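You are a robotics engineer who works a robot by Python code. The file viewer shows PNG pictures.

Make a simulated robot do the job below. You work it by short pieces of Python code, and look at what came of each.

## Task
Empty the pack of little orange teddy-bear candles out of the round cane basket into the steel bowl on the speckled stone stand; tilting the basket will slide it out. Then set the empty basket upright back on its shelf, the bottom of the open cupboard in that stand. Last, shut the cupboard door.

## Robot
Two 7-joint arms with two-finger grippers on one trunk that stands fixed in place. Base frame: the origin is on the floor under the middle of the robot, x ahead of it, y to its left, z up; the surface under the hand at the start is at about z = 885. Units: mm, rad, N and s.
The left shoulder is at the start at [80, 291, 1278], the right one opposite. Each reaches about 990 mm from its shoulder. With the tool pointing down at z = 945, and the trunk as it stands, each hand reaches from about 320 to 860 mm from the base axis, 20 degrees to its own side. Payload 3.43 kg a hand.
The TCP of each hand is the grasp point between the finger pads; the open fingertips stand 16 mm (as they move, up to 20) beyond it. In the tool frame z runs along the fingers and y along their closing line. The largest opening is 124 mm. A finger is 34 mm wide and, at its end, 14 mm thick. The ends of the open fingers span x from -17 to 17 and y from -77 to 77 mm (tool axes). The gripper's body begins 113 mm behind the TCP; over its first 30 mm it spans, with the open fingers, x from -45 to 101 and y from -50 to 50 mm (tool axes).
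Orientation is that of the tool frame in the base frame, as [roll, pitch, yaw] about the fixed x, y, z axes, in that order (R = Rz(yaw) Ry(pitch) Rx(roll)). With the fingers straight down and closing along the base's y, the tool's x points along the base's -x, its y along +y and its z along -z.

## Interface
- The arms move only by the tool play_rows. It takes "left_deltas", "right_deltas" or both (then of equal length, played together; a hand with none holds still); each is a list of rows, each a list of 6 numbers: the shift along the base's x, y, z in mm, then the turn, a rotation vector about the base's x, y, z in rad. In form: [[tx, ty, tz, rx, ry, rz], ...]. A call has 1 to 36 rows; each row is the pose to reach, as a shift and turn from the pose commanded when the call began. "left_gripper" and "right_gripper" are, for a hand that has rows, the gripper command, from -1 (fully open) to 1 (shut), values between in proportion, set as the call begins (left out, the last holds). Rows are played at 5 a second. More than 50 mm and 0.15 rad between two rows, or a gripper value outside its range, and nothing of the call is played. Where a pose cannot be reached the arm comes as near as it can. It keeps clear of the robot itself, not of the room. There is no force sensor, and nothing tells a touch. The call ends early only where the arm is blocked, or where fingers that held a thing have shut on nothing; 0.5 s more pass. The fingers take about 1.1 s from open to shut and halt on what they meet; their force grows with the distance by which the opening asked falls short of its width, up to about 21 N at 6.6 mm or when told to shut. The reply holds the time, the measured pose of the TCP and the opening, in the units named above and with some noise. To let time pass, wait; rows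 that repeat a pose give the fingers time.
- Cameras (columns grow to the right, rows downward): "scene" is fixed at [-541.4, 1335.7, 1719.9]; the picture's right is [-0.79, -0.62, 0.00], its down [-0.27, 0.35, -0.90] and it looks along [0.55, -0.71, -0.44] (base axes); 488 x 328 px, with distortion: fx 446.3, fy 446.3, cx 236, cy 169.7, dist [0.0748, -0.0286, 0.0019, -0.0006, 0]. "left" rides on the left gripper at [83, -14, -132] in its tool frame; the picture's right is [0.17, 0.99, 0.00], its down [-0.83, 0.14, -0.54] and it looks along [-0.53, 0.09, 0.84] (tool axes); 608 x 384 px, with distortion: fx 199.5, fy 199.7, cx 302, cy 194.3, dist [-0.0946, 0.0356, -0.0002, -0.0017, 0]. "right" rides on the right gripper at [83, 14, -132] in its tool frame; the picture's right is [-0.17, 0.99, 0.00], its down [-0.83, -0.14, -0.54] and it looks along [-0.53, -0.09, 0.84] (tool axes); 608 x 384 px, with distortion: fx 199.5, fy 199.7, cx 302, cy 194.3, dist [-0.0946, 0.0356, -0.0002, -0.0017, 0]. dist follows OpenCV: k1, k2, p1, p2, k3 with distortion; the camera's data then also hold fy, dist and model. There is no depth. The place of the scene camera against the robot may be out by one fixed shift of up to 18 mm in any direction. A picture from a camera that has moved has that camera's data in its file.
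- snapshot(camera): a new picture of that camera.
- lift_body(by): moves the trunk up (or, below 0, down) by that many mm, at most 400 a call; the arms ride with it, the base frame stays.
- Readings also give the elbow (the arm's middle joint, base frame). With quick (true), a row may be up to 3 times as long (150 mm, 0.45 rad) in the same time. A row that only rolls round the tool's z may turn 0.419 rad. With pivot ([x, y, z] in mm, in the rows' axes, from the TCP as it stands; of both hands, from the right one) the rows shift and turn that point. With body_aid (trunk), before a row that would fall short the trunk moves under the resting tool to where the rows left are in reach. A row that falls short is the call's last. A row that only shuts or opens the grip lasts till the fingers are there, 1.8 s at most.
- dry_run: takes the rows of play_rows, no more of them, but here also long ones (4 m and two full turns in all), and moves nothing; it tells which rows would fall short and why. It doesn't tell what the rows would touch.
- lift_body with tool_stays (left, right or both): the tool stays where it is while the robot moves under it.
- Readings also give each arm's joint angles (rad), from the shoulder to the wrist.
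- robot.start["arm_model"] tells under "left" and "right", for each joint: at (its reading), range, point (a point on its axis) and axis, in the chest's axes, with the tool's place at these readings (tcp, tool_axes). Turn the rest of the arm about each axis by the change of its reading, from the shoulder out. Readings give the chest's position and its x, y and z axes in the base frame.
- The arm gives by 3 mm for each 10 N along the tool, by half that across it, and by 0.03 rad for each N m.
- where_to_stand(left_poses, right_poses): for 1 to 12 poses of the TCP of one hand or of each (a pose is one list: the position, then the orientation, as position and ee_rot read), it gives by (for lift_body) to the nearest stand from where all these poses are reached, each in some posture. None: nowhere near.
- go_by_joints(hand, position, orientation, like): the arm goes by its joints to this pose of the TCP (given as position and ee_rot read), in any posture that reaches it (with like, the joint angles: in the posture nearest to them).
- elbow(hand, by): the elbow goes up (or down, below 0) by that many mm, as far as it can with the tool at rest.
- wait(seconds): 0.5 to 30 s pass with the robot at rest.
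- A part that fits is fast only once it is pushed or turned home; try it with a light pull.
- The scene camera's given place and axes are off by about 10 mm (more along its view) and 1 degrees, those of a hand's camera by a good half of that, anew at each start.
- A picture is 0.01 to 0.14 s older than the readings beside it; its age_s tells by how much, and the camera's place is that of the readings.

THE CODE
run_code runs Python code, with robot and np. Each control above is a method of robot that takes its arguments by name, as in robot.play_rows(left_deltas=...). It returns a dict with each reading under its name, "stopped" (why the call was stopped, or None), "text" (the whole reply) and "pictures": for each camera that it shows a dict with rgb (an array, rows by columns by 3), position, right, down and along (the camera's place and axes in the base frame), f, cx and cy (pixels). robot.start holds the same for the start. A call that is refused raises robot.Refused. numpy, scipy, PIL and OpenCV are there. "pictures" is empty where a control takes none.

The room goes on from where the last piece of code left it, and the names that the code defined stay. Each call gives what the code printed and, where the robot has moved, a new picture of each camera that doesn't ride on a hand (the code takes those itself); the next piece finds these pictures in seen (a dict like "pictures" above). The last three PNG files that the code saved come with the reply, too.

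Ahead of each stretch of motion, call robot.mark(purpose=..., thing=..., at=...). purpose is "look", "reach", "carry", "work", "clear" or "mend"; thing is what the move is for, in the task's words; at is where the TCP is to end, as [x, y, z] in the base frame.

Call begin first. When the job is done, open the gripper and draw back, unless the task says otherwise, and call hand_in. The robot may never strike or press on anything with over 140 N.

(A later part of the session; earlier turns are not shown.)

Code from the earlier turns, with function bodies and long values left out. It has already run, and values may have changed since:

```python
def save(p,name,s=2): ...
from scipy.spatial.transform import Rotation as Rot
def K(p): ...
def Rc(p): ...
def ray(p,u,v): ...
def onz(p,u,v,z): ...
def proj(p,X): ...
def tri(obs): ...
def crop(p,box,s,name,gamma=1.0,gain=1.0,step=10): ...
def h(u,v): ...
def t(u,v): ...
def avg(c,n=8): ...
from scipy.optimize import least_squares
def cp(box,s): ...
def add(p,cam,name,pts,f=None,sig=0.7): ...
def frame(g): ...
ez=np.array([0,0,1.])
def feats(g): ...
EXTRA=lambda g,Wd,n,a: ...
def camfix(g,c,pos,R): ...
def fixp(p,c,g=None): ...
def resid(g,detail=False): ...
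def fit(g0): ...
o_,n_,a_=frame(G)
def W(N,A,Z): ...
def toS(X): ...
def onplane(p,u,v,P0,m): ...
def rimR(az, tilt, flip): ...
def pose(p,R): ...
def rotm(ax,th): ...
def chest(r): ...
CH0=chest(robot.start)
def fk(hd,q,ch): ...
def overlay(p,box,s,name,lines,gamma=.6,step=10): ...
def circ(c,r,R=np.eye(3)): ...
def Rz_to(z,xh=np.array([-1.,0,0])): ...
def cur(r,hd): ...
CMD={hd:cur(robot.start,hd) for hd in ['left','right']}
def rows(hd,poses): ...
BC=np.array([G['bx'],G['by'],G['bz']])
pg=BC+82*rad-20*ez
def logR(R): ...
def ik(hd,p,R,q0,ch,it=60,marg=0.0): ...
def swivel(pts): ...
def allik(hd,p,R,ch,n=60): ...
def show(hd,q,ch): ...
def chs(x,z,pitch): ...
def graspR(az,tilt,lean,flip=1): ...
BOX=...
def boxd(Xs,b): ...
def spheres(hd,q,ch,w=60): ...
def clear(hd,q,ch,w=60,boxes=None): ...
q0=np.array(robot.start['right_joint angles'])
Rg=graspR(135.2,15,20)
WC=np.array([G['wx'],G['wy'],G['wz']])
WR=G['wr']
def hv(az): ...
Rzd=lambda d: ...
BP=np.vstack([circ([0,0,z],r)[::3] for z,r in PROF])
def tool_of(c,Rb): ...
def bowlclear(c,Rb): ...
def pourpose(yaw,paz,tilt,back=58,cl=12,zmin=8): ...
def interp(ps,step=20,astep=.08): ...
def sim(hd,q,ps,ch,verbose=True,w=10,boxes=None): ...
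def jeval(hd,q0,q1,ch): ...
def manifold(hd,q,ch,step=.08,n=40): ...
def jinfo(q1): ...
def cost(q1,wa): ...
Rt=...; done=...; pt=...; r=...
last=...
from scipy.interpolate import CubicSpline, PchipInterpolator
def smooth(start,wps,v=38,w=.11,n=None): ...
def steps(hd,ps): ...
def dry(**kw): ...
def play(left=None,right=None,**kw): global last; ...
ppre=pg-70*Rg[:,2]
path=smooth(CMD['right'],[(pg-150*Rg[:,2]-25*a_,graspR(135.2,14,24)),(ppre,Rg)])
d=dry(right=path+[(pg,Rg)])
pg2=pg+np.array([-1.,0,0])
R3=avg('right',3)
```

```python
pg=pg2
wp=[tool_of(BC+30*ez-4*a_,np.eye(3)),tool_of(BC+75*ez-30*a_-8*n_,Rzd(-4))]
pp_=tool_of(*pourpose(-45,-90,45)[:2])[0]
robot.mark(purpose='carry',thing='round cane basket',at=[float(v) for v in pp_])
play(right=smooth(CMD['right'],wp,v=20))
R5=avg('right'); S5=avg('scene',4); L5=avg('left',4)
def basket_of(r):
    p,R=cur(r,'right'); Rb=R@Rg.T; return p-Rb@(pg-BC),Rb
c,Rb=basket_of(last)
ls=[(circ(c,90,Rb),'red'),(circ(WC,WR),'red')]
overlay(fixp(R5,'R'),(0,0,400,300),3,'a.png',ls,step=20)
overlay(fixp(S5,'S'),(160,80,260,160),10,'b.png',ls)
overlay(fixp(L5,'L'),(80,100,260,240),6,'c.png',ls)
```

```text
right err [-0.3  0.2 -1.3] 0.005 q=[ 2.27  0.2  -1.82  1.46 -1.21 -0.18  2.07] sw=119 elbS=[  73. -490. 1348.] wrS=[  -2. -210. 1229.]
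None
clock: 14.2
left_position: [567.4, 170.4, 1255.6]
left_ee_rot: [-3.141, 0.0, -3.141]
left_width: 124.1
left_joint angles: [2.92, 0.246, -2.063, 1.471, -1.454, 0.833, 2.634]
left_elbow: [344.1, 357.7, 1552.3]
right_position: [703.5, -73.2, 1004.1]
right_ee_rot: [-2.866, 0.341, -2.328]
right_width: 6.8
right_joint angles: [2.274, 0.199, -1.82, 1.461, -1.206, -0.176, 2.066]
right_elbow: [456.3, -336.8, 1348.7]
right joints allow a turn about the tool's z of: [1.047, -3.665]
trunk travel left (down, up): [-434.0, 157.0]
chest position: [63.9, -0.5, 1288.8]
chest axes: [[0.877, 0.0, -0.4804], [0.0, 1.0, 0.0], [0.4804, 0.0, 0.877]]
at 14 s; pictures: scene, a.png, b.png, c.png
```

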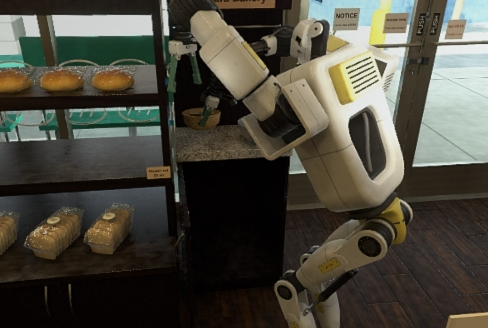

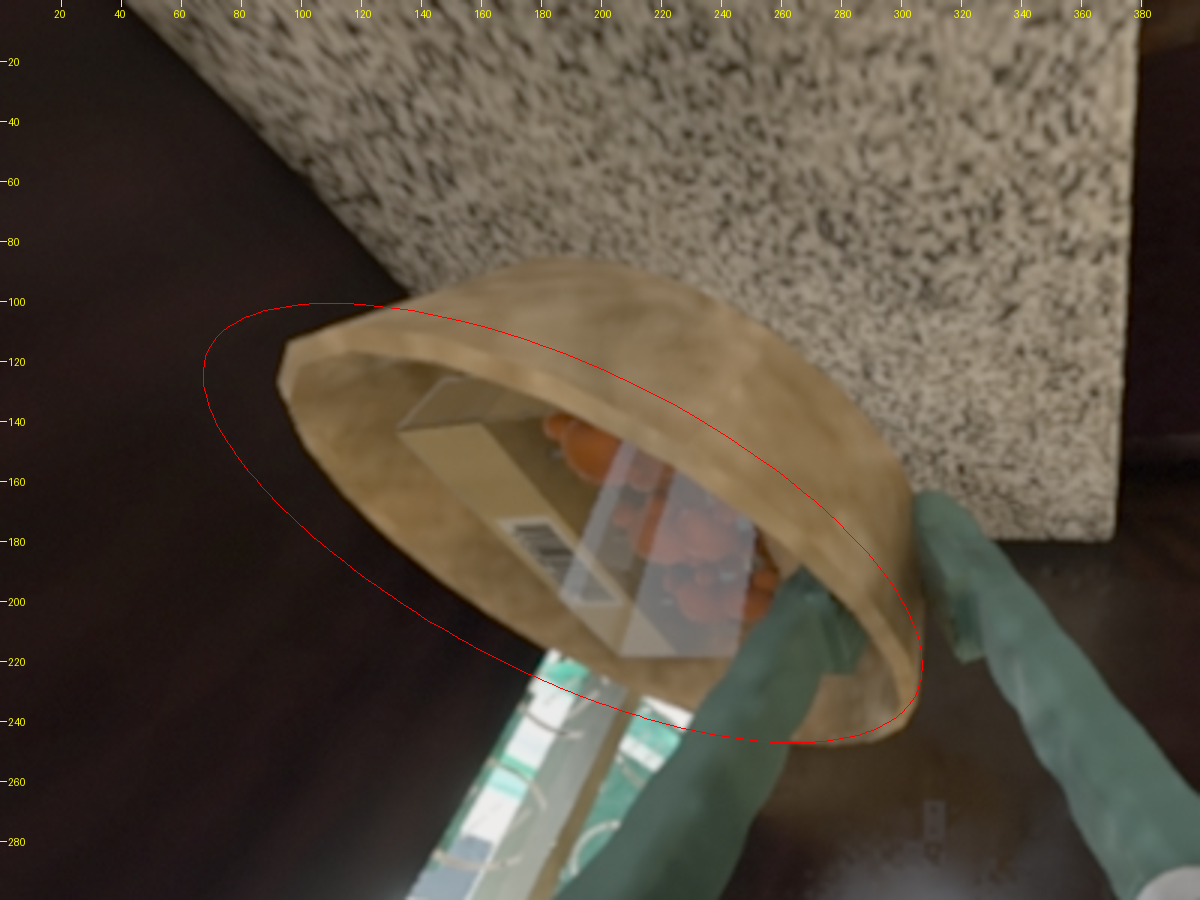

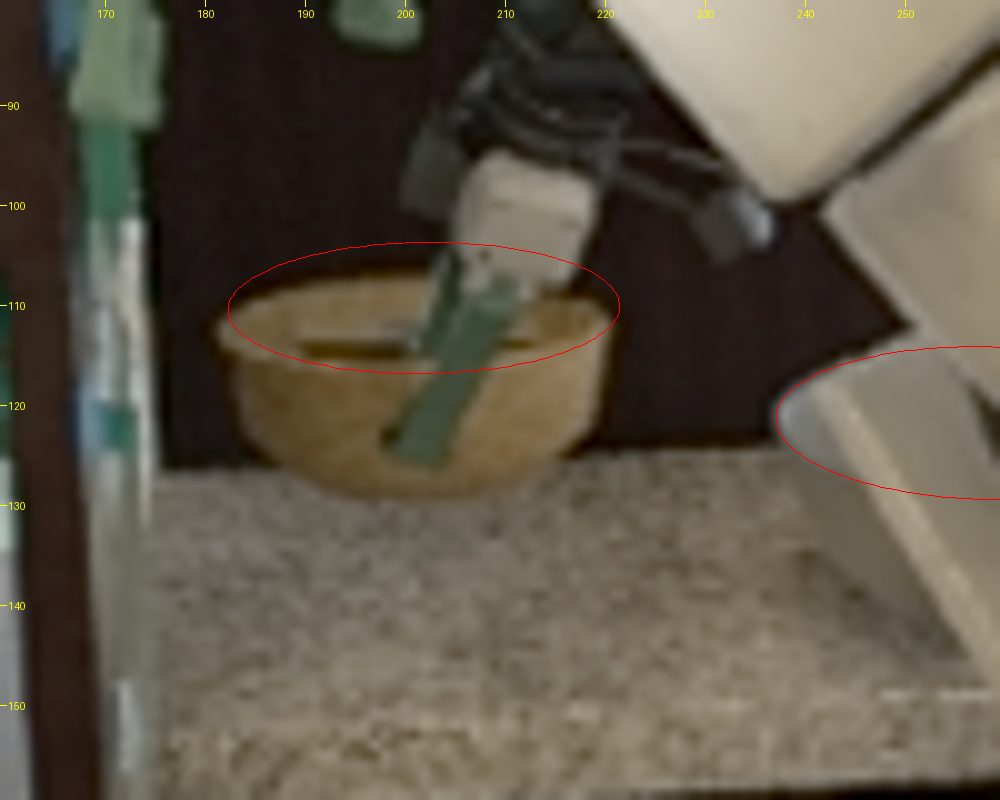

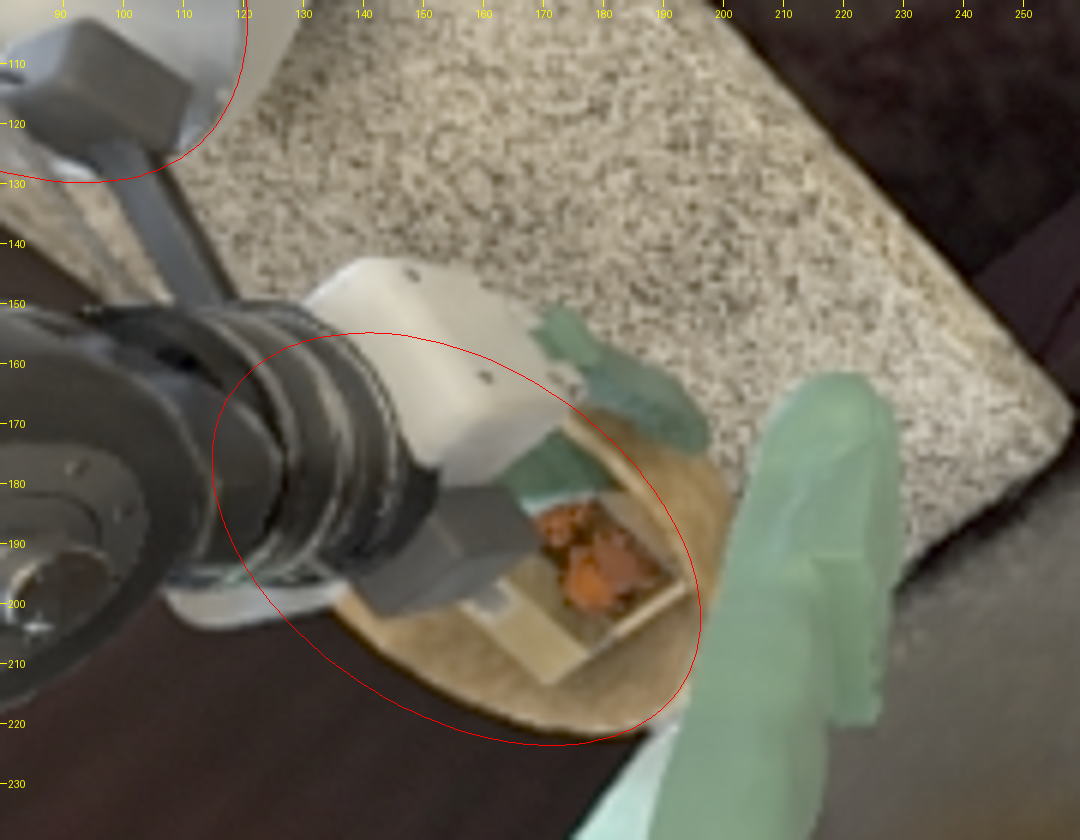

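```python
def fitcirc(obs,c0,Rb0,r=90.):
    dat=[(np.array(p['position']),np.array([ray(p,*f(*q))[1] for q in pts]),p['f'],w) for p,f,pts,w in obs]
    t2=np.linspace(0,2*np.pi,1441); U=np.stack([np.cos(t2),np.sin(t2),0*t2],1)
    def mk(x): return c0+x[:3],Rb0@Rot.from_rotvec([x[3]/100,x[4]/100,0]).as_matrix()
    def res(x):
        c,Rb=mk(x); X=c+r*U@Rb.T; out=[]
        for o,D,f,w in dat:
            V=X-o;V/=np.linalg.norm(V,axis=1)[:,None]; i=(D@V[:-1].T).argmax(1); m=np.cross(V[i],V[i+1]);m/=np.linalg.norm(m,axis=1)[:,None]
            out+=list((m*D).sum(1)*f*w)
        return np.array(out+list(x/100))
    s=least_squares(res,np.zeros(5),loss='soft_l1'); print('res',s.fun.round(1)); return mk(s.x)
c1,Rb1=fitcirc([(fixp(R5,'R'),cp((0,0),3),[(278,380),(292,345),(400,333),(520,368),(650,425),(780,510),(880,605),(920,680),(900,732),(830,746),(700,714),(550,648),(400,545),(310,455)],1),
 (fixp(S5,'S'),cp((160,80),10),[(217,328),(260,292),(350,272),(570,290),(612,325),(560,360),(380,372),(280,362)],1),
 (fixp(L5,'L'),cp((80,100),6),[(335,608),(430,680),(540,726),(640,733),(575,415),(650,485)],1)],c,Rb)
print(toS(c1),toS(c),toS(o_+100*Rb1[:,2]))
p,R=cur(last,'right'); HB=(R.T@(c1-p),R.T@Rb1)
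def tool_of(c,Rb): R=Rb@HB[1].T; return c-R@HB[0],R
def basket_at(P_): return P_[0]+P_[1]@HB[0],P_[1]@HB[1]
def basket_of(r): return basket_at(cur(r,'right'))
print('tcp in basket',Rb1.T@(p-c1))
def pourpose2(yaw,paz,tilt,lipxy,cl=14,zmin=8):
    d=hv(paz); Rb=rotm(np.cross(ez,d),np.radians(tilt))@Rzd(yaw); lipv=Rb@Rzd(-yaw)@d*90
    for hgt in np.arange(110,zmin-1,-1.):
        c=WC+lipxy+hgt*ez-lipv
        if bowlclear(c,Rb)<cl: break
    return c,Rb,hgt
q=np.array(last['right_joint angles'])
KEY=[(-15,-62,20,-95*hv(-105),20,55),(-28,-76,45,-62*hv(-90),16,30),(-38,-85,70,-56*hv(-90),14,15),(-43,-89,90,-52*hv(-90),14,8),(-45,-90,110,-48*hv(-90),14,8)]
WP=[]
for k in KEY:
    c,Rb,hg=pourpose2(*k); WP.append(tool_of(c,Rb)); print(k[:3],hg,toS(c),'tcp',toS(WP[-1][0]))
_=sim('right',q,WP,CH0)
path=smooth(CMD['right'],WP,v=25,w=.08); print(steps('right',path),[round(bowlclear(*basket_at(P_))) for P_ in path]); print(dry(right=path))
```

```text
res [-0.1  0.2  0.1 -0.7  0.2  0.1 -0.1 -0.6 -0.   0.7 -0.3  0.2  0.1  0.3
 -0.2  0.1  0.5 -0.3  1.   1.6  0.8  0.6 -0.8 -1.  -0.8  0.2  1.1  0.8
  0.   0.  -0.   0.1  0.1]
[ 143.9 -129.2 1019. ] [ 144.1 -135.6 1023.9] [11.1  0.6 99.4]
tcp in basket [-61.5  51.6 -23.9]
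(-15, -62, 20) 55.0 [  -8.  -289.5 1050.6] tcp [ -90.2 -274.3 1055.4]
(-28, -76, 45) 39.0 [  21.9 -320.  1067.5] tcp [ -46.5 -291.7 1106.8]
(-38, -85, 70) 18.0 [  57.  -337.4 1067.4] tcp [  12.7 -312.8 1134.1]
(-43, -89, 90) 8.0 [  83.3 -360.1 1062.8] tcp [  60.3 -349.4 1142.7]
(-45, -90, 110) 8.0 [ 107.8 -384.8 1057.4] tcp [ 106.3 -393.2 1140.7]
   0 True q=[ 2.36  0.35 -1.61  2.21 -1.39 -0.12  2.92] sw=111 elbS=[  98. -544. 1384.] wrS=[-119. -361. 1283.] (109, 'slab', 'finger')
   1 True q=[ 2.27  0.76 -1.46  2.24 -1.17  0.01  2.91] sw=98 elbS=[ 153. -689. 1342.] wrS=[ -13. -420. 1313.] (115, 'tower', 'upper')
   2 True q=[ 2.06  1.13 -1.37  2.2  -0.8   0.15  2.82] sw=90 elbS=[ 146. -826. 1283.] wrS=[  86. -494. 1282.] (155, 'tower', 'upper')
   3 True q=[ 1.83  1.36 -1.38  2.13 -0.39  0.38  2.77] sw=92 elbS=[ 111. -910. 1259.] wrS=[ 151. -562. 1224.] (113, 'tower', 'wrist')
   4 True q=[ 1.6   1.44 -1.45  1.97  0.12  0.69  2.88] sw=98 elbS=[  91. -940. 1246.] wrS=[ 205. -618. 1146.] (81, 'tower', 'wrist')
(33, np.float64(35.8), np.float64(0.087)) [85, 71, 51, 38, 28, 22, 20, 19, 19, 19, 19, 19, 18, 17, 17, 16, 16, 15, 15, 15, 15, 14, 14, 14, 16, 17, 19, 21, 24, 27, 32, 35, 36]
every row is in reach
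at 14 s; pictures: scene
```

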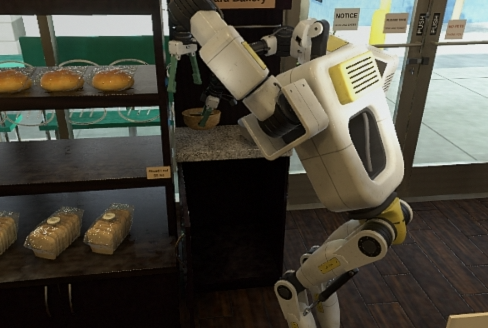

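```python
Rb0=rotm(np.cross(ez,hv(-60)),np.radians(24))@Rzd(-13)
WP[0]=tool_of(W(70,-240,1062),Rb0)
_=sim('right',q,WP,CH0)
path=smooth(CMD['right'],WP[:2],v=22,w=.07); print(steps('right',path),[round(bowlclear(*basket_at(P_))) for P_ in path]); d=dry(right=path+WP[2:]); print(d)
if d=='every row is in reach' and min(bowlclear(*basket_at(P_)) for P_ in path)>12:
    robot.mark(purpose='carry',thing='round cane basket',at=[float(v) for v in WP[1][0]])
    play(right=path)
    R6=avg('right',4); S6=avg('scene',4); L6=avg('left',4)
    c,Rb=basket_of(last)
    ls=[(circ(c,90,Rb),'red'),(circ(WC,WR),'red')]
    overlay(fixp(R6,'R'),(0,0,400,300),3,'a.png',ls,step=20)
    overlay(fixp(S6,'S'),(180,70,300,160),8,'b.png',ls)
    overlay(fixp(L6,'L'),(0,0,240,180),5,'c.png',ls)
```

```text
0 True q=[ 2.33  0.47 -1.61  1.93 -1.29 -0.03  2.51] sw=107 elbS=[ 121. -583. 1369.] wrS=[ -23. -319. 1300.] (113, 'slab', 'finger')
   1 True q=[ 2.27  0.76 -1.46  2.24 -1.17  0.01  2.91] sw=98 elbS=[ 153. -689. 1342.] wrS=[ -13. -420. 1313.] (114, 'tower', 'upper')
   2 True q=[ 2.06  1.13 -1.37  2.2  -0.8   0.15  2.82] sw=90 elbS=[ 146. -826. 1283.] wrS=[  86. -494. 1282.] (155, 'tower', 'upper')
   3 True q=[ 1.83  1.36 -1.38  2.13 -0.39  0.38  2.77] sw=92 elbS=[ 111. -910. 1259.] wrS=[ 151. -562. 1224.] (113, 'tower', 'wrist')
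   4 True q=[ 1.6   1.44 -1.45  1.97  0.12  0.69  2.88] sw=98 elbS=[  91. -940. 1246.] wrS=[ 205. -618. 1146.] (81, 'tower', 'wrist')
(16, np.float64(23.9), np.float64(0.071)) [87, 77, 64, 52, 43, 37, 32, 28, 25, 23, 22, 20, 19, 17, 16, 16]
every row is in reach
right err [ 0.2 -1.4  0.3] 0.008 q=[ 2.32  0.76 -1.5   2.24 -1.13  0.02  2.91] sw=100 elbS=[ 150. -691. 1352.] wrS=[ -13. -419. 1314.]
None
clock: 17.8
left_position: [567.3, 170.5, 1255.7]
left_ee_rot: [-3.141, 0.0, -3.141]
left_width: 124.1
left_joint angles: [2.923, 0.246, -2.063, 1.47, -1.457, 0.834, 2.632]
left_elbow: [344.1, 357.7, 1552.3]
right_position: [513.6, -112.9, 1107.1]
right_ee_rot: [2.702, 0.373, -3.013]
right_width: 6.8
right_joint angles: [2.318, 0.761, -1.504, 2.238, -1.134, 0.021, 2.911]
right_elbow: [367.2, -533.4, 1353.1]
right joints allow a turn about the tool's z of: [0.0, -5.934]
trunk travel left (down, up): [-434.0, 157.0]
chest position: [63.1, 0.1, 1286.6]
chest axes: [[0.8765, -0.0001, -0.4814], [0.0001, 1.0, -0.0001], [0.4814, 0.0, 0.8765]]
at 18 s; pictures: scene, a.png, b.png, c.png
```

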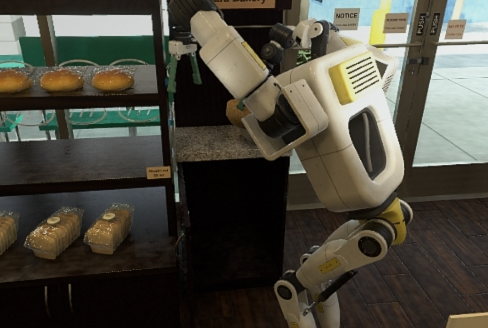

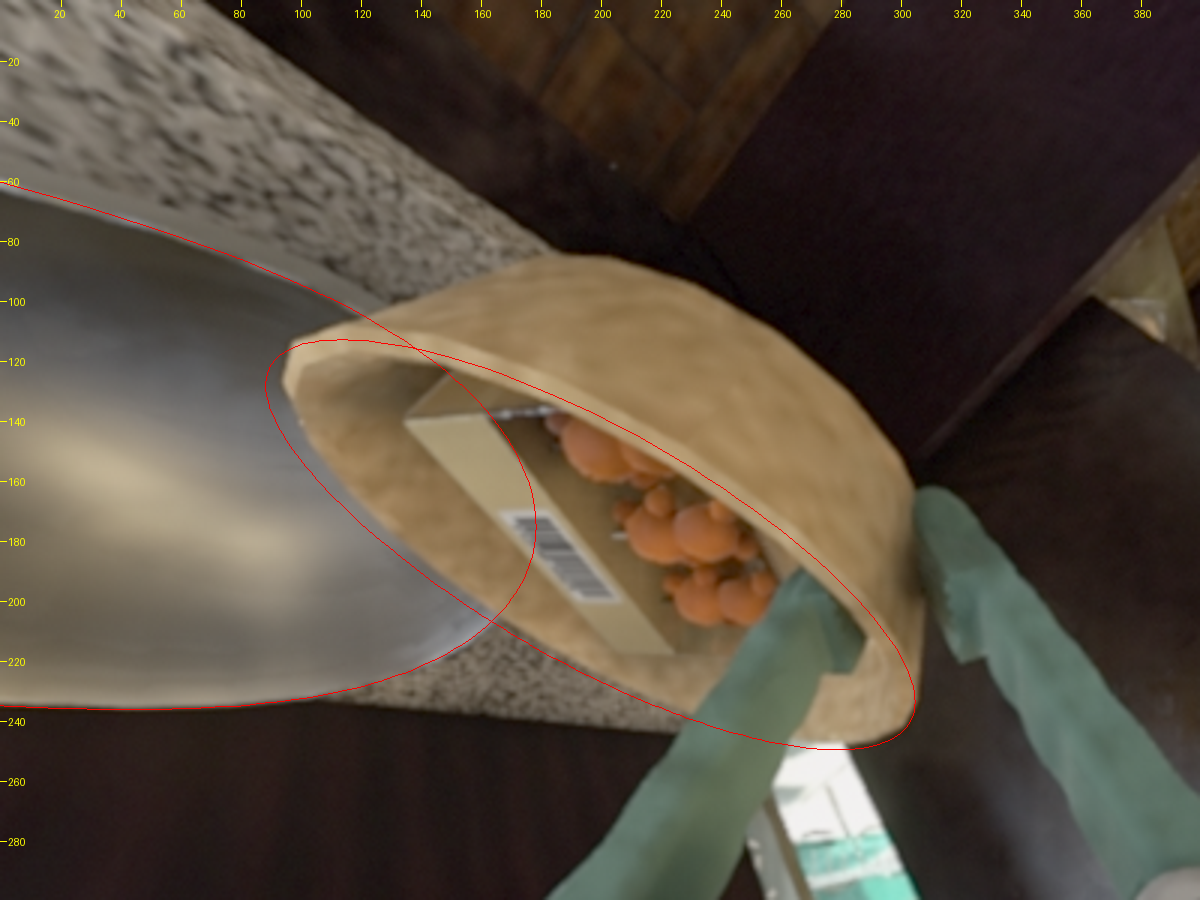

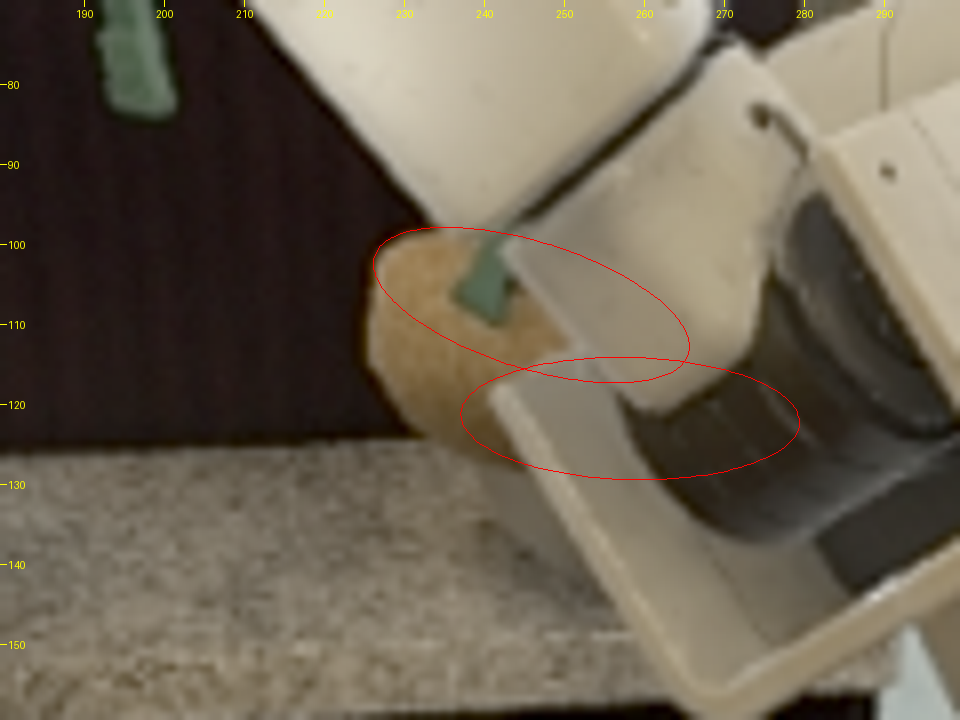

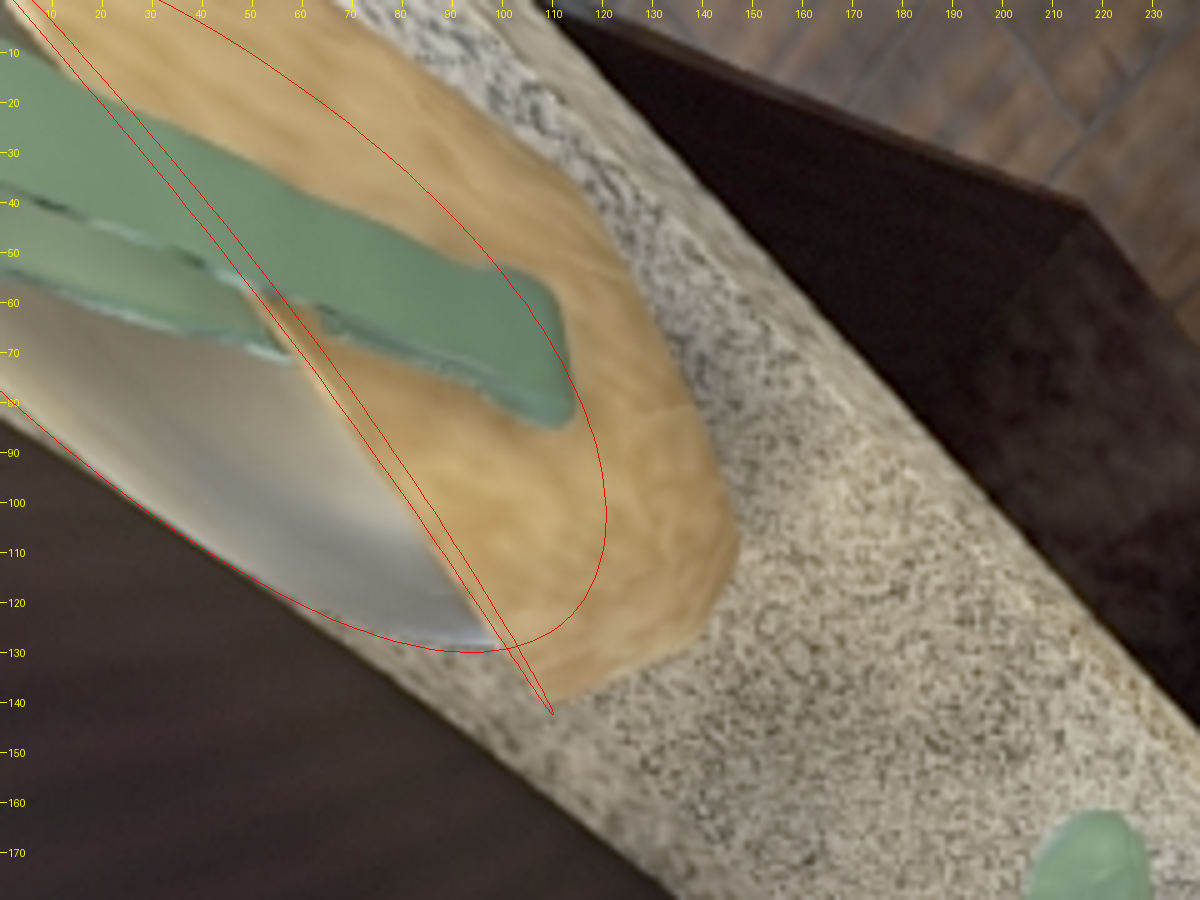

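```python
WP[3]=tool_of(*pourpose2(-43,-89,92,-48*hv(-90),14,4)[:2])
WP[2]=tool_of(*pourpose2(-38,-85,70,-52*hv(-90),14,4)[:2])
path=smooth(CMD['right'],WP[2:4],v=20,w=.05); print(steps('right',path),[round(bowlclear(*basket_at(P_))) for P_ in path]); d=dry(right=path); print(d)
if d=='every row is in reach' and min(bowlclear(*basket_at(P_)) for P_ in path)>12:
    robot.mark(purpose='work',thing='pack of teddy-bear candles, out of the basket into the steel bowl',at=[float(v) for v in WP[3][0]])
    play(right=path)
    R7=avg('right',4); S7=avg('scene',4); L7=avg('left',4)
    c,Rb=basket_of(last)
    ls=[(circ(c,90,Rb),'red'),(circ(WC,WR),'red')]
    overlay(fixp(R7,'R'),(0,0,420,384),3,'a.png',ls,step=20)
    overlay(fixp(L7,'L'),(0,0,240,180),4,'c.png',ls)
```

```text
(21, np.float64(8.4), np.float64(0.047)) [16, 16, 15, 15, 15, 15, 15, 14, 14, 14, 14, 14, 14, 14, 14, 15, 16, 17, 18, 19, 19]
every row is in reach
right err [-0.2 -0.2  0.2] 0.005 q=[ 1.83  1.38 -1.4   2.11 -0.34  0.42  2.76] sw=93 elbS=[ 106. -917. 1257.] wrS=[ 159. -571. 1214.]
None
clock: 22.3
left_position: [567.2, 170.4, 1255.7]
left_ee_rot: [-3.141, 0.0, -3.141]
left_width: 124.1
left_joint angles: [2.922, 0.246, -2.061, 1.47, -1.457, 0.833, 2.632]
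left_elbow: [340.3, 354.1, 1551.4]
right_position: [548.4, -237.9, 1139.6]
right_ee_rot: [1.884, 0.136, 2.81]
right_width: 6.8
right_joint angles: [1.827, 1.384, -1.403, 2.11, -0.34, 0.424, 2.763]
right_elbow: [180.0, -664.0, 1256.1]
right joints allow a turn about the tool's z of: [0.175, -5.76]
trunk travel left (down, up): [-434.0, 157.0]
chest position: [63.0, -0.1, 1286.6]
chest axes: [[0.8765, 0.0, -0.4814], [0.0, 1.0, 0.0001], [0.4814, 0.0, 0.8765]]
at 22 s; pictures: scene, a.png, c.png
```

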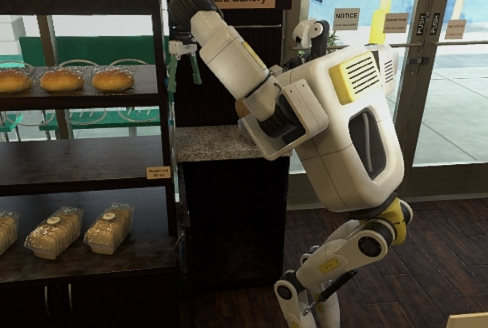

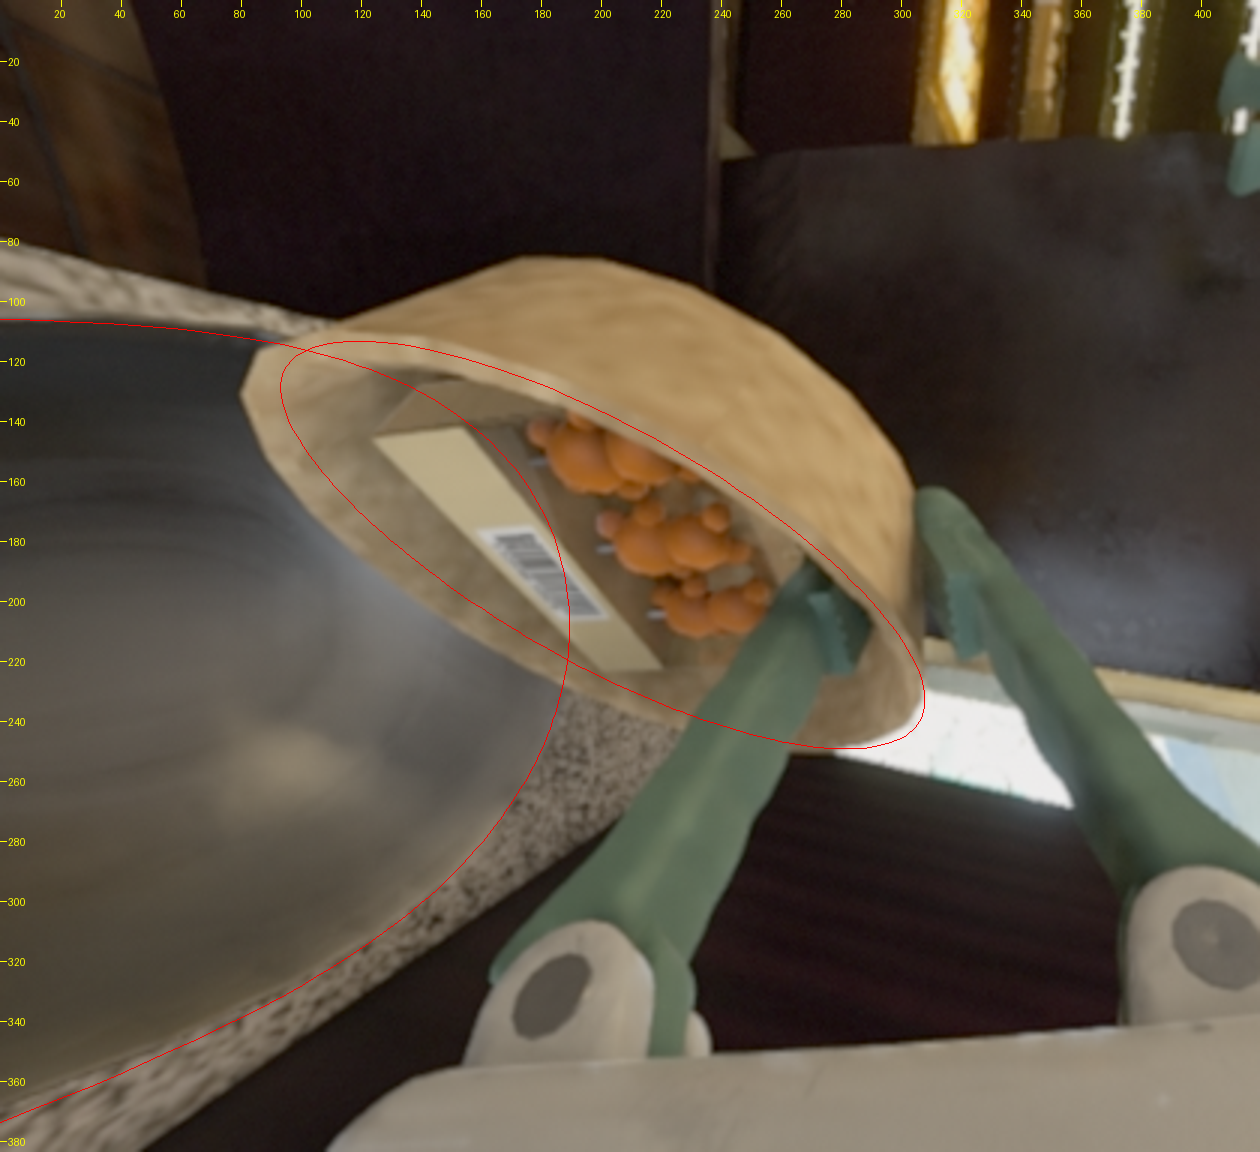

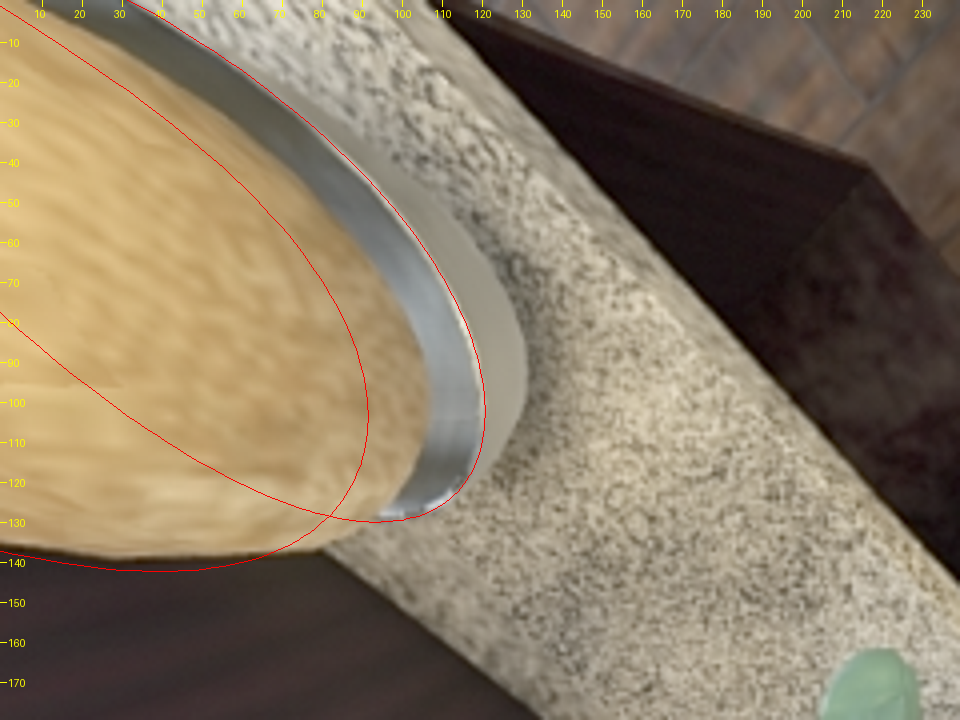

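```python
c,Rb=basket_of(last)
c1,Rb1=fitcirc([(fixp(R7,'R'),cp((0,0),3),[(241,392),(262,350),(330,334),(400,338),(520,367),(650,425),(780,510),(880,605),(922,690),(890,740),(820,753),(660,720),(540,672),(400,590),(290,490)],1)],c,Rb)
print(toS(c1),toS(c),np.degrees(np.arccos(Rb1[2,2])),np.degrees(np.arctan2(Rb1[1,2],Rb1[0,2])))
HB_level=HB
p,R=cur(last,'right'); HB=(R.T@(c1-p),R.T@Rb1)
print('lip',c1+Rb1@hv(-45)*90-WC,bowlclear(c1,Rb1))
WP2=[tool_of(*pourpose2(-47,-93,103,-55*hv(-93),14,2)[:2]),tool_of(*pourpose2(-50,-96,118,-60*hv(-96),14,2)[:2])]
q=np.array(last['right_joint angles']); _=sim('right',q,WP2+[tool_of(*pourpose2(-50,-96,135,-60*hv(-96),14,2)[:2])],chest(last))
path=smooth(CMD['right'],WP2,v=20,w=.045); print(steps('right',path),[round(bowlclear(*basket_at(P_))) for P_ in path]); d=dry(right=path); print(d)
```

```text
res [-0.2  0.  -0.2 -0.   0.5  0.3 -0.3 -0.5  0.3  0.1 -0.  -0.7 -0.   0.6
  0.2 -0.  -0.  -0.  -0.  -0.1]
[  89.6 -370.8 1058.2] [  88.8 -365.6 1059.1] 88.36135133800998 -90.10539489702288
lip [-1.3 37.4  3.5] 20.968492581368224
   0 True q=[ 1.65  1.43 -1.46  2.04  0.04  0.54  2.83] sw=97 elbS=[  95. -935. 1245.] wrS=[ 179. -599. 1157.] (95, 'tower', 'wrist')
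   1 True q=[ 1.46  1.41 -1.53  1.94  0.5   0.67  2.96] sw=102 elbS=[  91. -935. 1224.] wrS=[ 191. -630. 1087.] (95, 'tower', 'wrist')
   2 True q=[ 0.53  1.11 -0.48  1.76  0.4   0.95  3.  ] sw=82 elbS=[  35. -941. 1094.] wrS=[ 205. -648.  998.] (86, 'tower', 'body')
(15, np.float64(7.0), np.float64(0.041)) [20, 20, 20, 20, 20, 21, 22, 23, 23, 24, 25, 25, 26, 27, 28]
every row is in reach
at 22 s; pictures: scene
```

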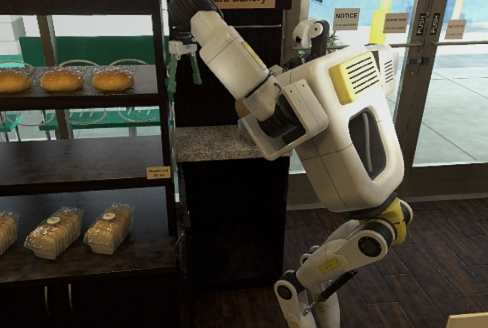

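```python
robot.mark(purpose='work',thing='pack of teddy-bear candles, out of the basket into the steel bowl',at=[float(v) for v in WP2[-1][0]])
play(right=path)
R8=avg('right',4); S8=avg('scene',4); L8=avg('left',4)
c,Rb=basket_of(last)
ls=[(circ(c,90,Rb),'red'),(circ(WC,WR),'red')]
overlay(fixp(R8,'R'),(0,0,420,384),3,'a.png',ls,step=20)
overlay(fixp(L8,'L'),(0,0,240,180),4,'c.png',ls)
```

```text
right err [-0.9 -1.1  0.9] 0.004 q=[ 1.49  1.41 -1.57  1.94  0.51  0.67  2.96] sw=102 elbS=[  92. -934. 1226.] wrS=[ 190. -630. 1088.]
None
clock: 25.6
left_position: [567.0, 170.4, 1255.7]
left_ee_rot: [-3.141, 0.0, -3.141]
left_width: 124.1
left_joint angles: [2.92, 0.246, -2.061, 1.471, -1.457, 0.831, 2.632]
left_elbow: [345.4, 357.9, 1553.6]
right_position: [550.6, -304.2, 1130.6]
right_ee_rot: [1.399, -0.041, 2.687]
right_width: 6.8
right_joint angles: [1.494, 1.408, -1.571, 1.939, 0.511, 0.672, 2.964]
right_elbow: [157.3, -666.0, 1226.5]
right joints allow a turn about the tool's z of: [0.0, -5.934]
trunk travel left (down, up): [-434.0, 157.0]
chest position: [62.8, 0.1, 1287.4]
chest axes: [[0.8771, 0.0, -0.4803], [0.0, 1.0, 0.0001], [0.4803, -0.0001, 0.8771]]
at 26 s; pictures: scene, a.png, c.png
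```

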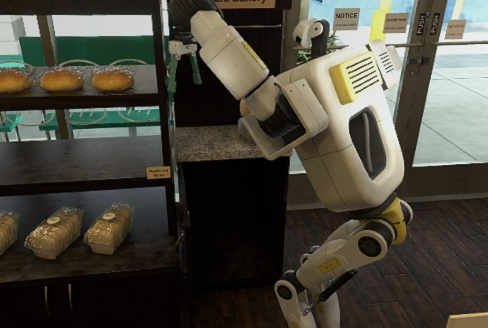

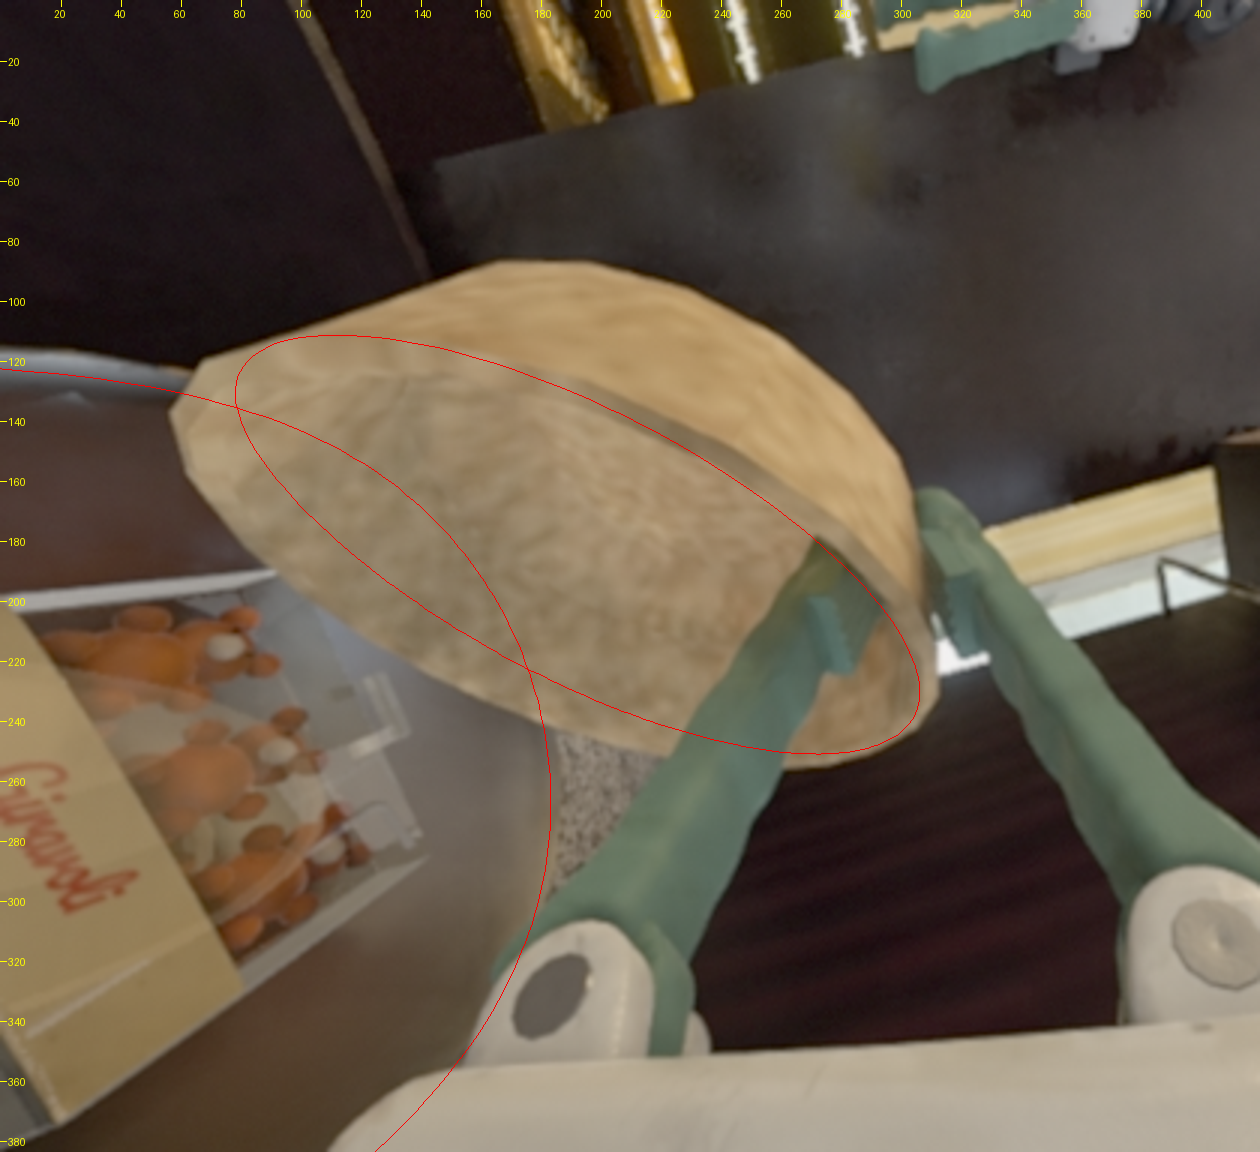

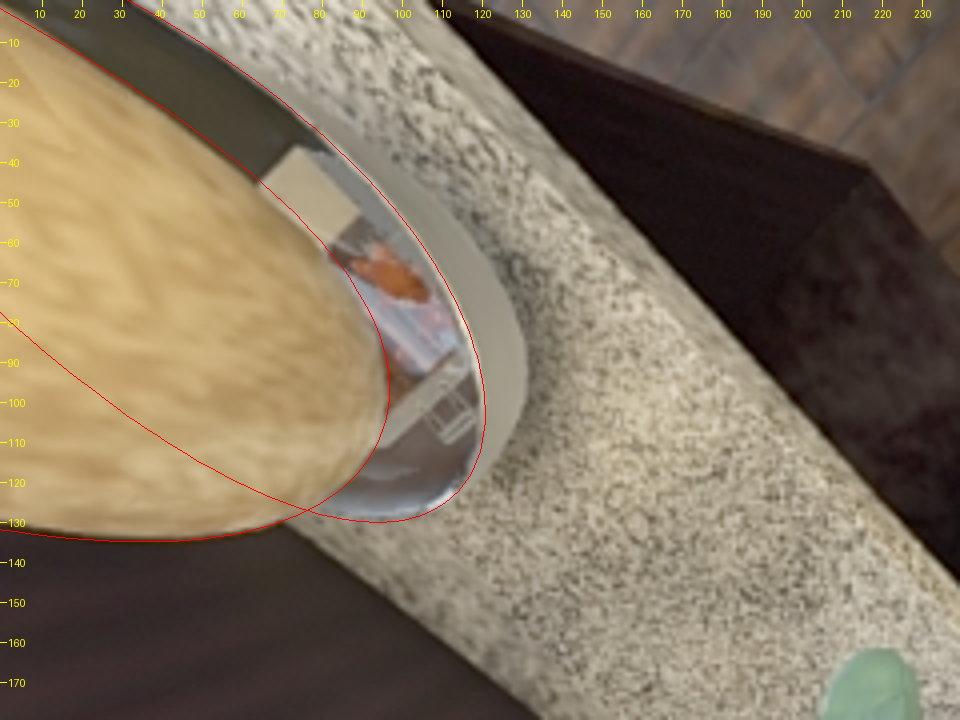

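```python
c,Rb=basket_of(last)
c1,Rb1=fitcirc([(fixp(R8,'R'),cp((0,0),3),[(168,412),(205,358),(600,385),(720,445),(820,510),(900,590),(938,680),(890,748),(800,768),(660,757),(550,728),(400,657),(280,572),(190,478)],1)],c,Rb)
print(toS(c1),toS(c),np.degrees(np.arccos(Rb1[2,2])),np.degrees(np.arctan2(Rb1[1,2],Rb1[0,2])))
p,R=cur(last,'right'); HB_tilt=(R.T@(c1-p),R.T@Rb1)
print('in-hand',HB_level[0],HB[0],HB_tilt[0])
HB_mid=HB
BOX['bowl']=([20,-497,880],[220,-297,966])
def bclear(P_):
    c,Rb=basket_at(P_); X=toS(c+BP@Rb.T); return min([(round(boxd(X,b).min()),k) for k,b in BOX.items() if k!='bowl']+[(round(bowlclear(c,Rb)),'bowl')])
def bp(N,A,z,yaw,tilt,paz=None):
    paz=yaw-45 if paz is None else paz
    return tool_of(W(N,A,z),rotm(np.cross(ez,hv(paz)),np.radians(tilt))@Rzd(yaw))
q=np.array(last['right_joint angles']); ch=chest(last)
for qq in manifold('right',q,ch,.25): print(show('right',qq,ch),clear('right',qq,ch,8))
WP3=[bp(85,-375,1095,-46,100),bp(-90,-300,1080,-40,75),bp(-125,-275,930,-34,45),bp(-90,-265,740,-28,10),bp(30,-260,660,-28,0)]
print([bclear(P_) for P_ in WP3])
qs=[];qq=q
for P_ in WP3: qq=sim('right',qq,[P_],ch); qs.append(qq)
for i in (1,2):
    print(i)
    for qq in manifold('right',qs[i],ch,.25): print(show('right',qq,ch),clear('right',qq,ch,8))
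```

```text
res [ 0.1 -0.   0.5 -0.5 -0.  -0.2  0.4 -0.1 -0.5  0.   0.7  0.1 -0.4 -0.1
 -0.1 -0.1  0.  -0.1 -0.1]
[ 112.  -395.1 1047.8] [ 109.  -384.7 1047.2] 111.49640886183865 -97.2663816398394
in-hand [ -4.4 -83.2   8.8] [ -2.8 -85.4   4.2] [ -2.2 -82.9  -6.3]
q=[ 1.81  1.4  -1.94  1.93  0.61  0.66  3.  ] sw=106 elbS=[ 100. -926. 1241.] wrS=[ 190. -630. 1088.] [(74, 'bowl', 'body'), (100, 'tower', 'wrist')]
q=[ 1.65  1.4  -1.76  1.94  0.56  0.67  2.98] sw=104 elbS=[  96. -930. 1234.] wrS=[ 190. -630. 1088.] [(74, 'bowl', 'body'), (100, 'tower', 'wrist')]
q=[ 1.49  1.41 -1.57  1.94  0.51  0.67  2.96] sw=102 elbS=[  92. -934. 1226.] wrS=[ 190. -630. 1088.] [(74, 'bowl', 'body'), (100, 'tower', 'wrist')]
q=[ 1.34  1.41 -1.38  1.94  0.46  0.68  2.95] sw=101 elbS=[  88. -938. 1219.] wrS=[ 190. -630. 1088.] [(74, 'bowl', 'body'), (100, 'tower', 'wrist')]
q=[ 1.18  1.4  -1.2   1.94  0.42  0.68  2.93] sw=99 elbS=[  84. -941. 1211.] wrS=[ 190. -630. 1088.] [(74, 'bowl', 'body'), (100, 'tower', 'wrist')]
q=[ 1.02  1.39 -1.01  1.95  0.36  0.69  2.91] sw=97 elbS=[  80. -945. 1202.] wrS=[ 190. -630. 1088.] [(74, 'bowl', 'body'), (100, 'tower', 'wrist')]
q=[ 0.87  1.37 -0.82  1.95  0.3   0.69  2.89] sw=94 elbS=[  75. -948. 1192.] wrS=[ 190. -630. 1088.] [(74, 'bowl', 'body'), (100, 'tower', 'wrist')]
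q=[ 0.74  1.34 -0.64  1.95  0.21  0.7   2.86] sw=91 elbS=[  68. -951. 1178.] wrS=[ 190. -630. 1088.] [(74, 'bowl', 'body'), (100, 'tower', 'wrist')]
q=[ 0.62  1.29 -0.46  1.95  0.11  0.7   2.83] sw=87 elbS=[  60. -953. 1161.] wrS=[ 190. -630. 1088.] [(74, 'bowl', 'body'), (100, 'tower', 'wrist')]
q=[ 0.53  1.22 -0.29  1.95 -0.03  0.7   2.78] sw=82 elbS=[  49. -954. 1138.] wrS=[ 190. -630. 1088.] [(74, 'bowl', 'body'), (100, 'tower', 'wrist')]
q=[ 0.48  1.13 -0.15  1.95 -0.19  0.7   2.72] sw=76 elbS=[  37. -950. 1110.] wrS=[ 190. -630. 1088.] [(74, 'bowl', 'body'), (100, 'tower', 'wrist')]
q=[ 0.47  1.04 -0.03  1.95 -0.37  0.69  2.66] sw=69 elbS=[  24. -940. 1081.] wrS=[ 190. -630. 1088.] [(74, 'bowl', 'body'), (100, 'tower', 'wrist')]
q=[ 0.48  0.93  0.08  1.94 -0.56  0.67  2.6 ] sw=62 elbS=[  11. -925. 1051.] wrS=[ 190. -630. 1088.] [(74, 'bowl', 'body'), (100, 'tower', 'wrist')]
q=[ 0.51  0.83  0.18  1.92 -0.75  0.64  2.53] sw=55 elbS=[  -0. -903. 1023.] wrS=[ 190. -630. 1088.] [(74, 'bowl', 'body'), (100, 'tower', 'wrist')]
q=[ 0.56  0.72  0.27  1.91 -0.93  0.6   2.47] sw=47 elbS=[ -10. -876.  997.] wrS=[ 190. -630. 1088.] [(74, 'bowl', 'body'), (100, 'tower', 'wrist')]
q=[ 0.61  0.62  0.37  1.89 -1.12  0.55  2.42] sw=39 elbS=[ -19. -844.  976.] wrS=[ 190. -630. 1088.] [(74, 'bowl', 'body'), (100, 'tower', 'wrist')]
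q=[ 0.67  0.51  0.46  1.87 -1.3   0.49  2.37] sw=30 elbS=[ -26. -808.  960.] wrS=[ 190. -630. 1088.] [(74, 'bowl', 'body'), (100, 'tower', 'wrist')]
[(54, 'bowl'), (109, 'bowl'), (52, 'slab'), (103, 'slab'), (125, 'door')]
   0 True q=[ 1.79  1.45 -1.44  2.09 -0.1   0.54  2.89] sw=94 elbS=[  93. -938. 1260.] wrS=[ 173. -595. 1211.] (91, 'bowl', 'body')
   0 False q=[ 1.36  0.53 -0.37  2.36 -1.47 -0.13  3.  ] sw=49 elbS=[  97. -661. 1079.] wrS=[ -18. -461. 1264.] (111, 'tower', 'wrist')
   0 False q=[ 1.61  0.34 -1.15  2.17 -1.47 -0.54  3.  ] sw=73 elbS=[  85. -557. 1124.] wrS=[-135. -363. 1168.] (89, 'bowl', 'upper')
   0 True q=[ 1.55 -0.03 -1.72  1.52 -1.44 -0.89  2.81] sw=89 elbS=[ -24. -460. 1083.] wrS=[-234. -288.  960.] (45, 'bowl', 'upper')
   0 True q=[ 1.53  0.   -1.9   1.15 -1.03 -0.83  2.35] sw=102 elbS=[ -18. -475. 1070.] wrS=[-146. -266.  856.] (28, 'bowl', 'fore')
1
q=[ 1.36  0.53 -0.37  2.36 -1.47 -0.13  3.  ] sw=49 elbS=[  97. -661. 1079.] wrS=[ -18. -461. 1264.] [(119, 'bowl', 'upper'), (151, 'slab', 'upper')]
2
q=[ 1.61  0.34 -1.15  2.17 -1.47 -0.54  3.  ] sw=73 elbS=[  85. -557. 1124.] wrS=[-135. -363. 1168.] [(89, 'bowl', 'upper'), (150, 'tower', 'upper')]
at 26 s; pictures: none, as the robot has not moved
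```

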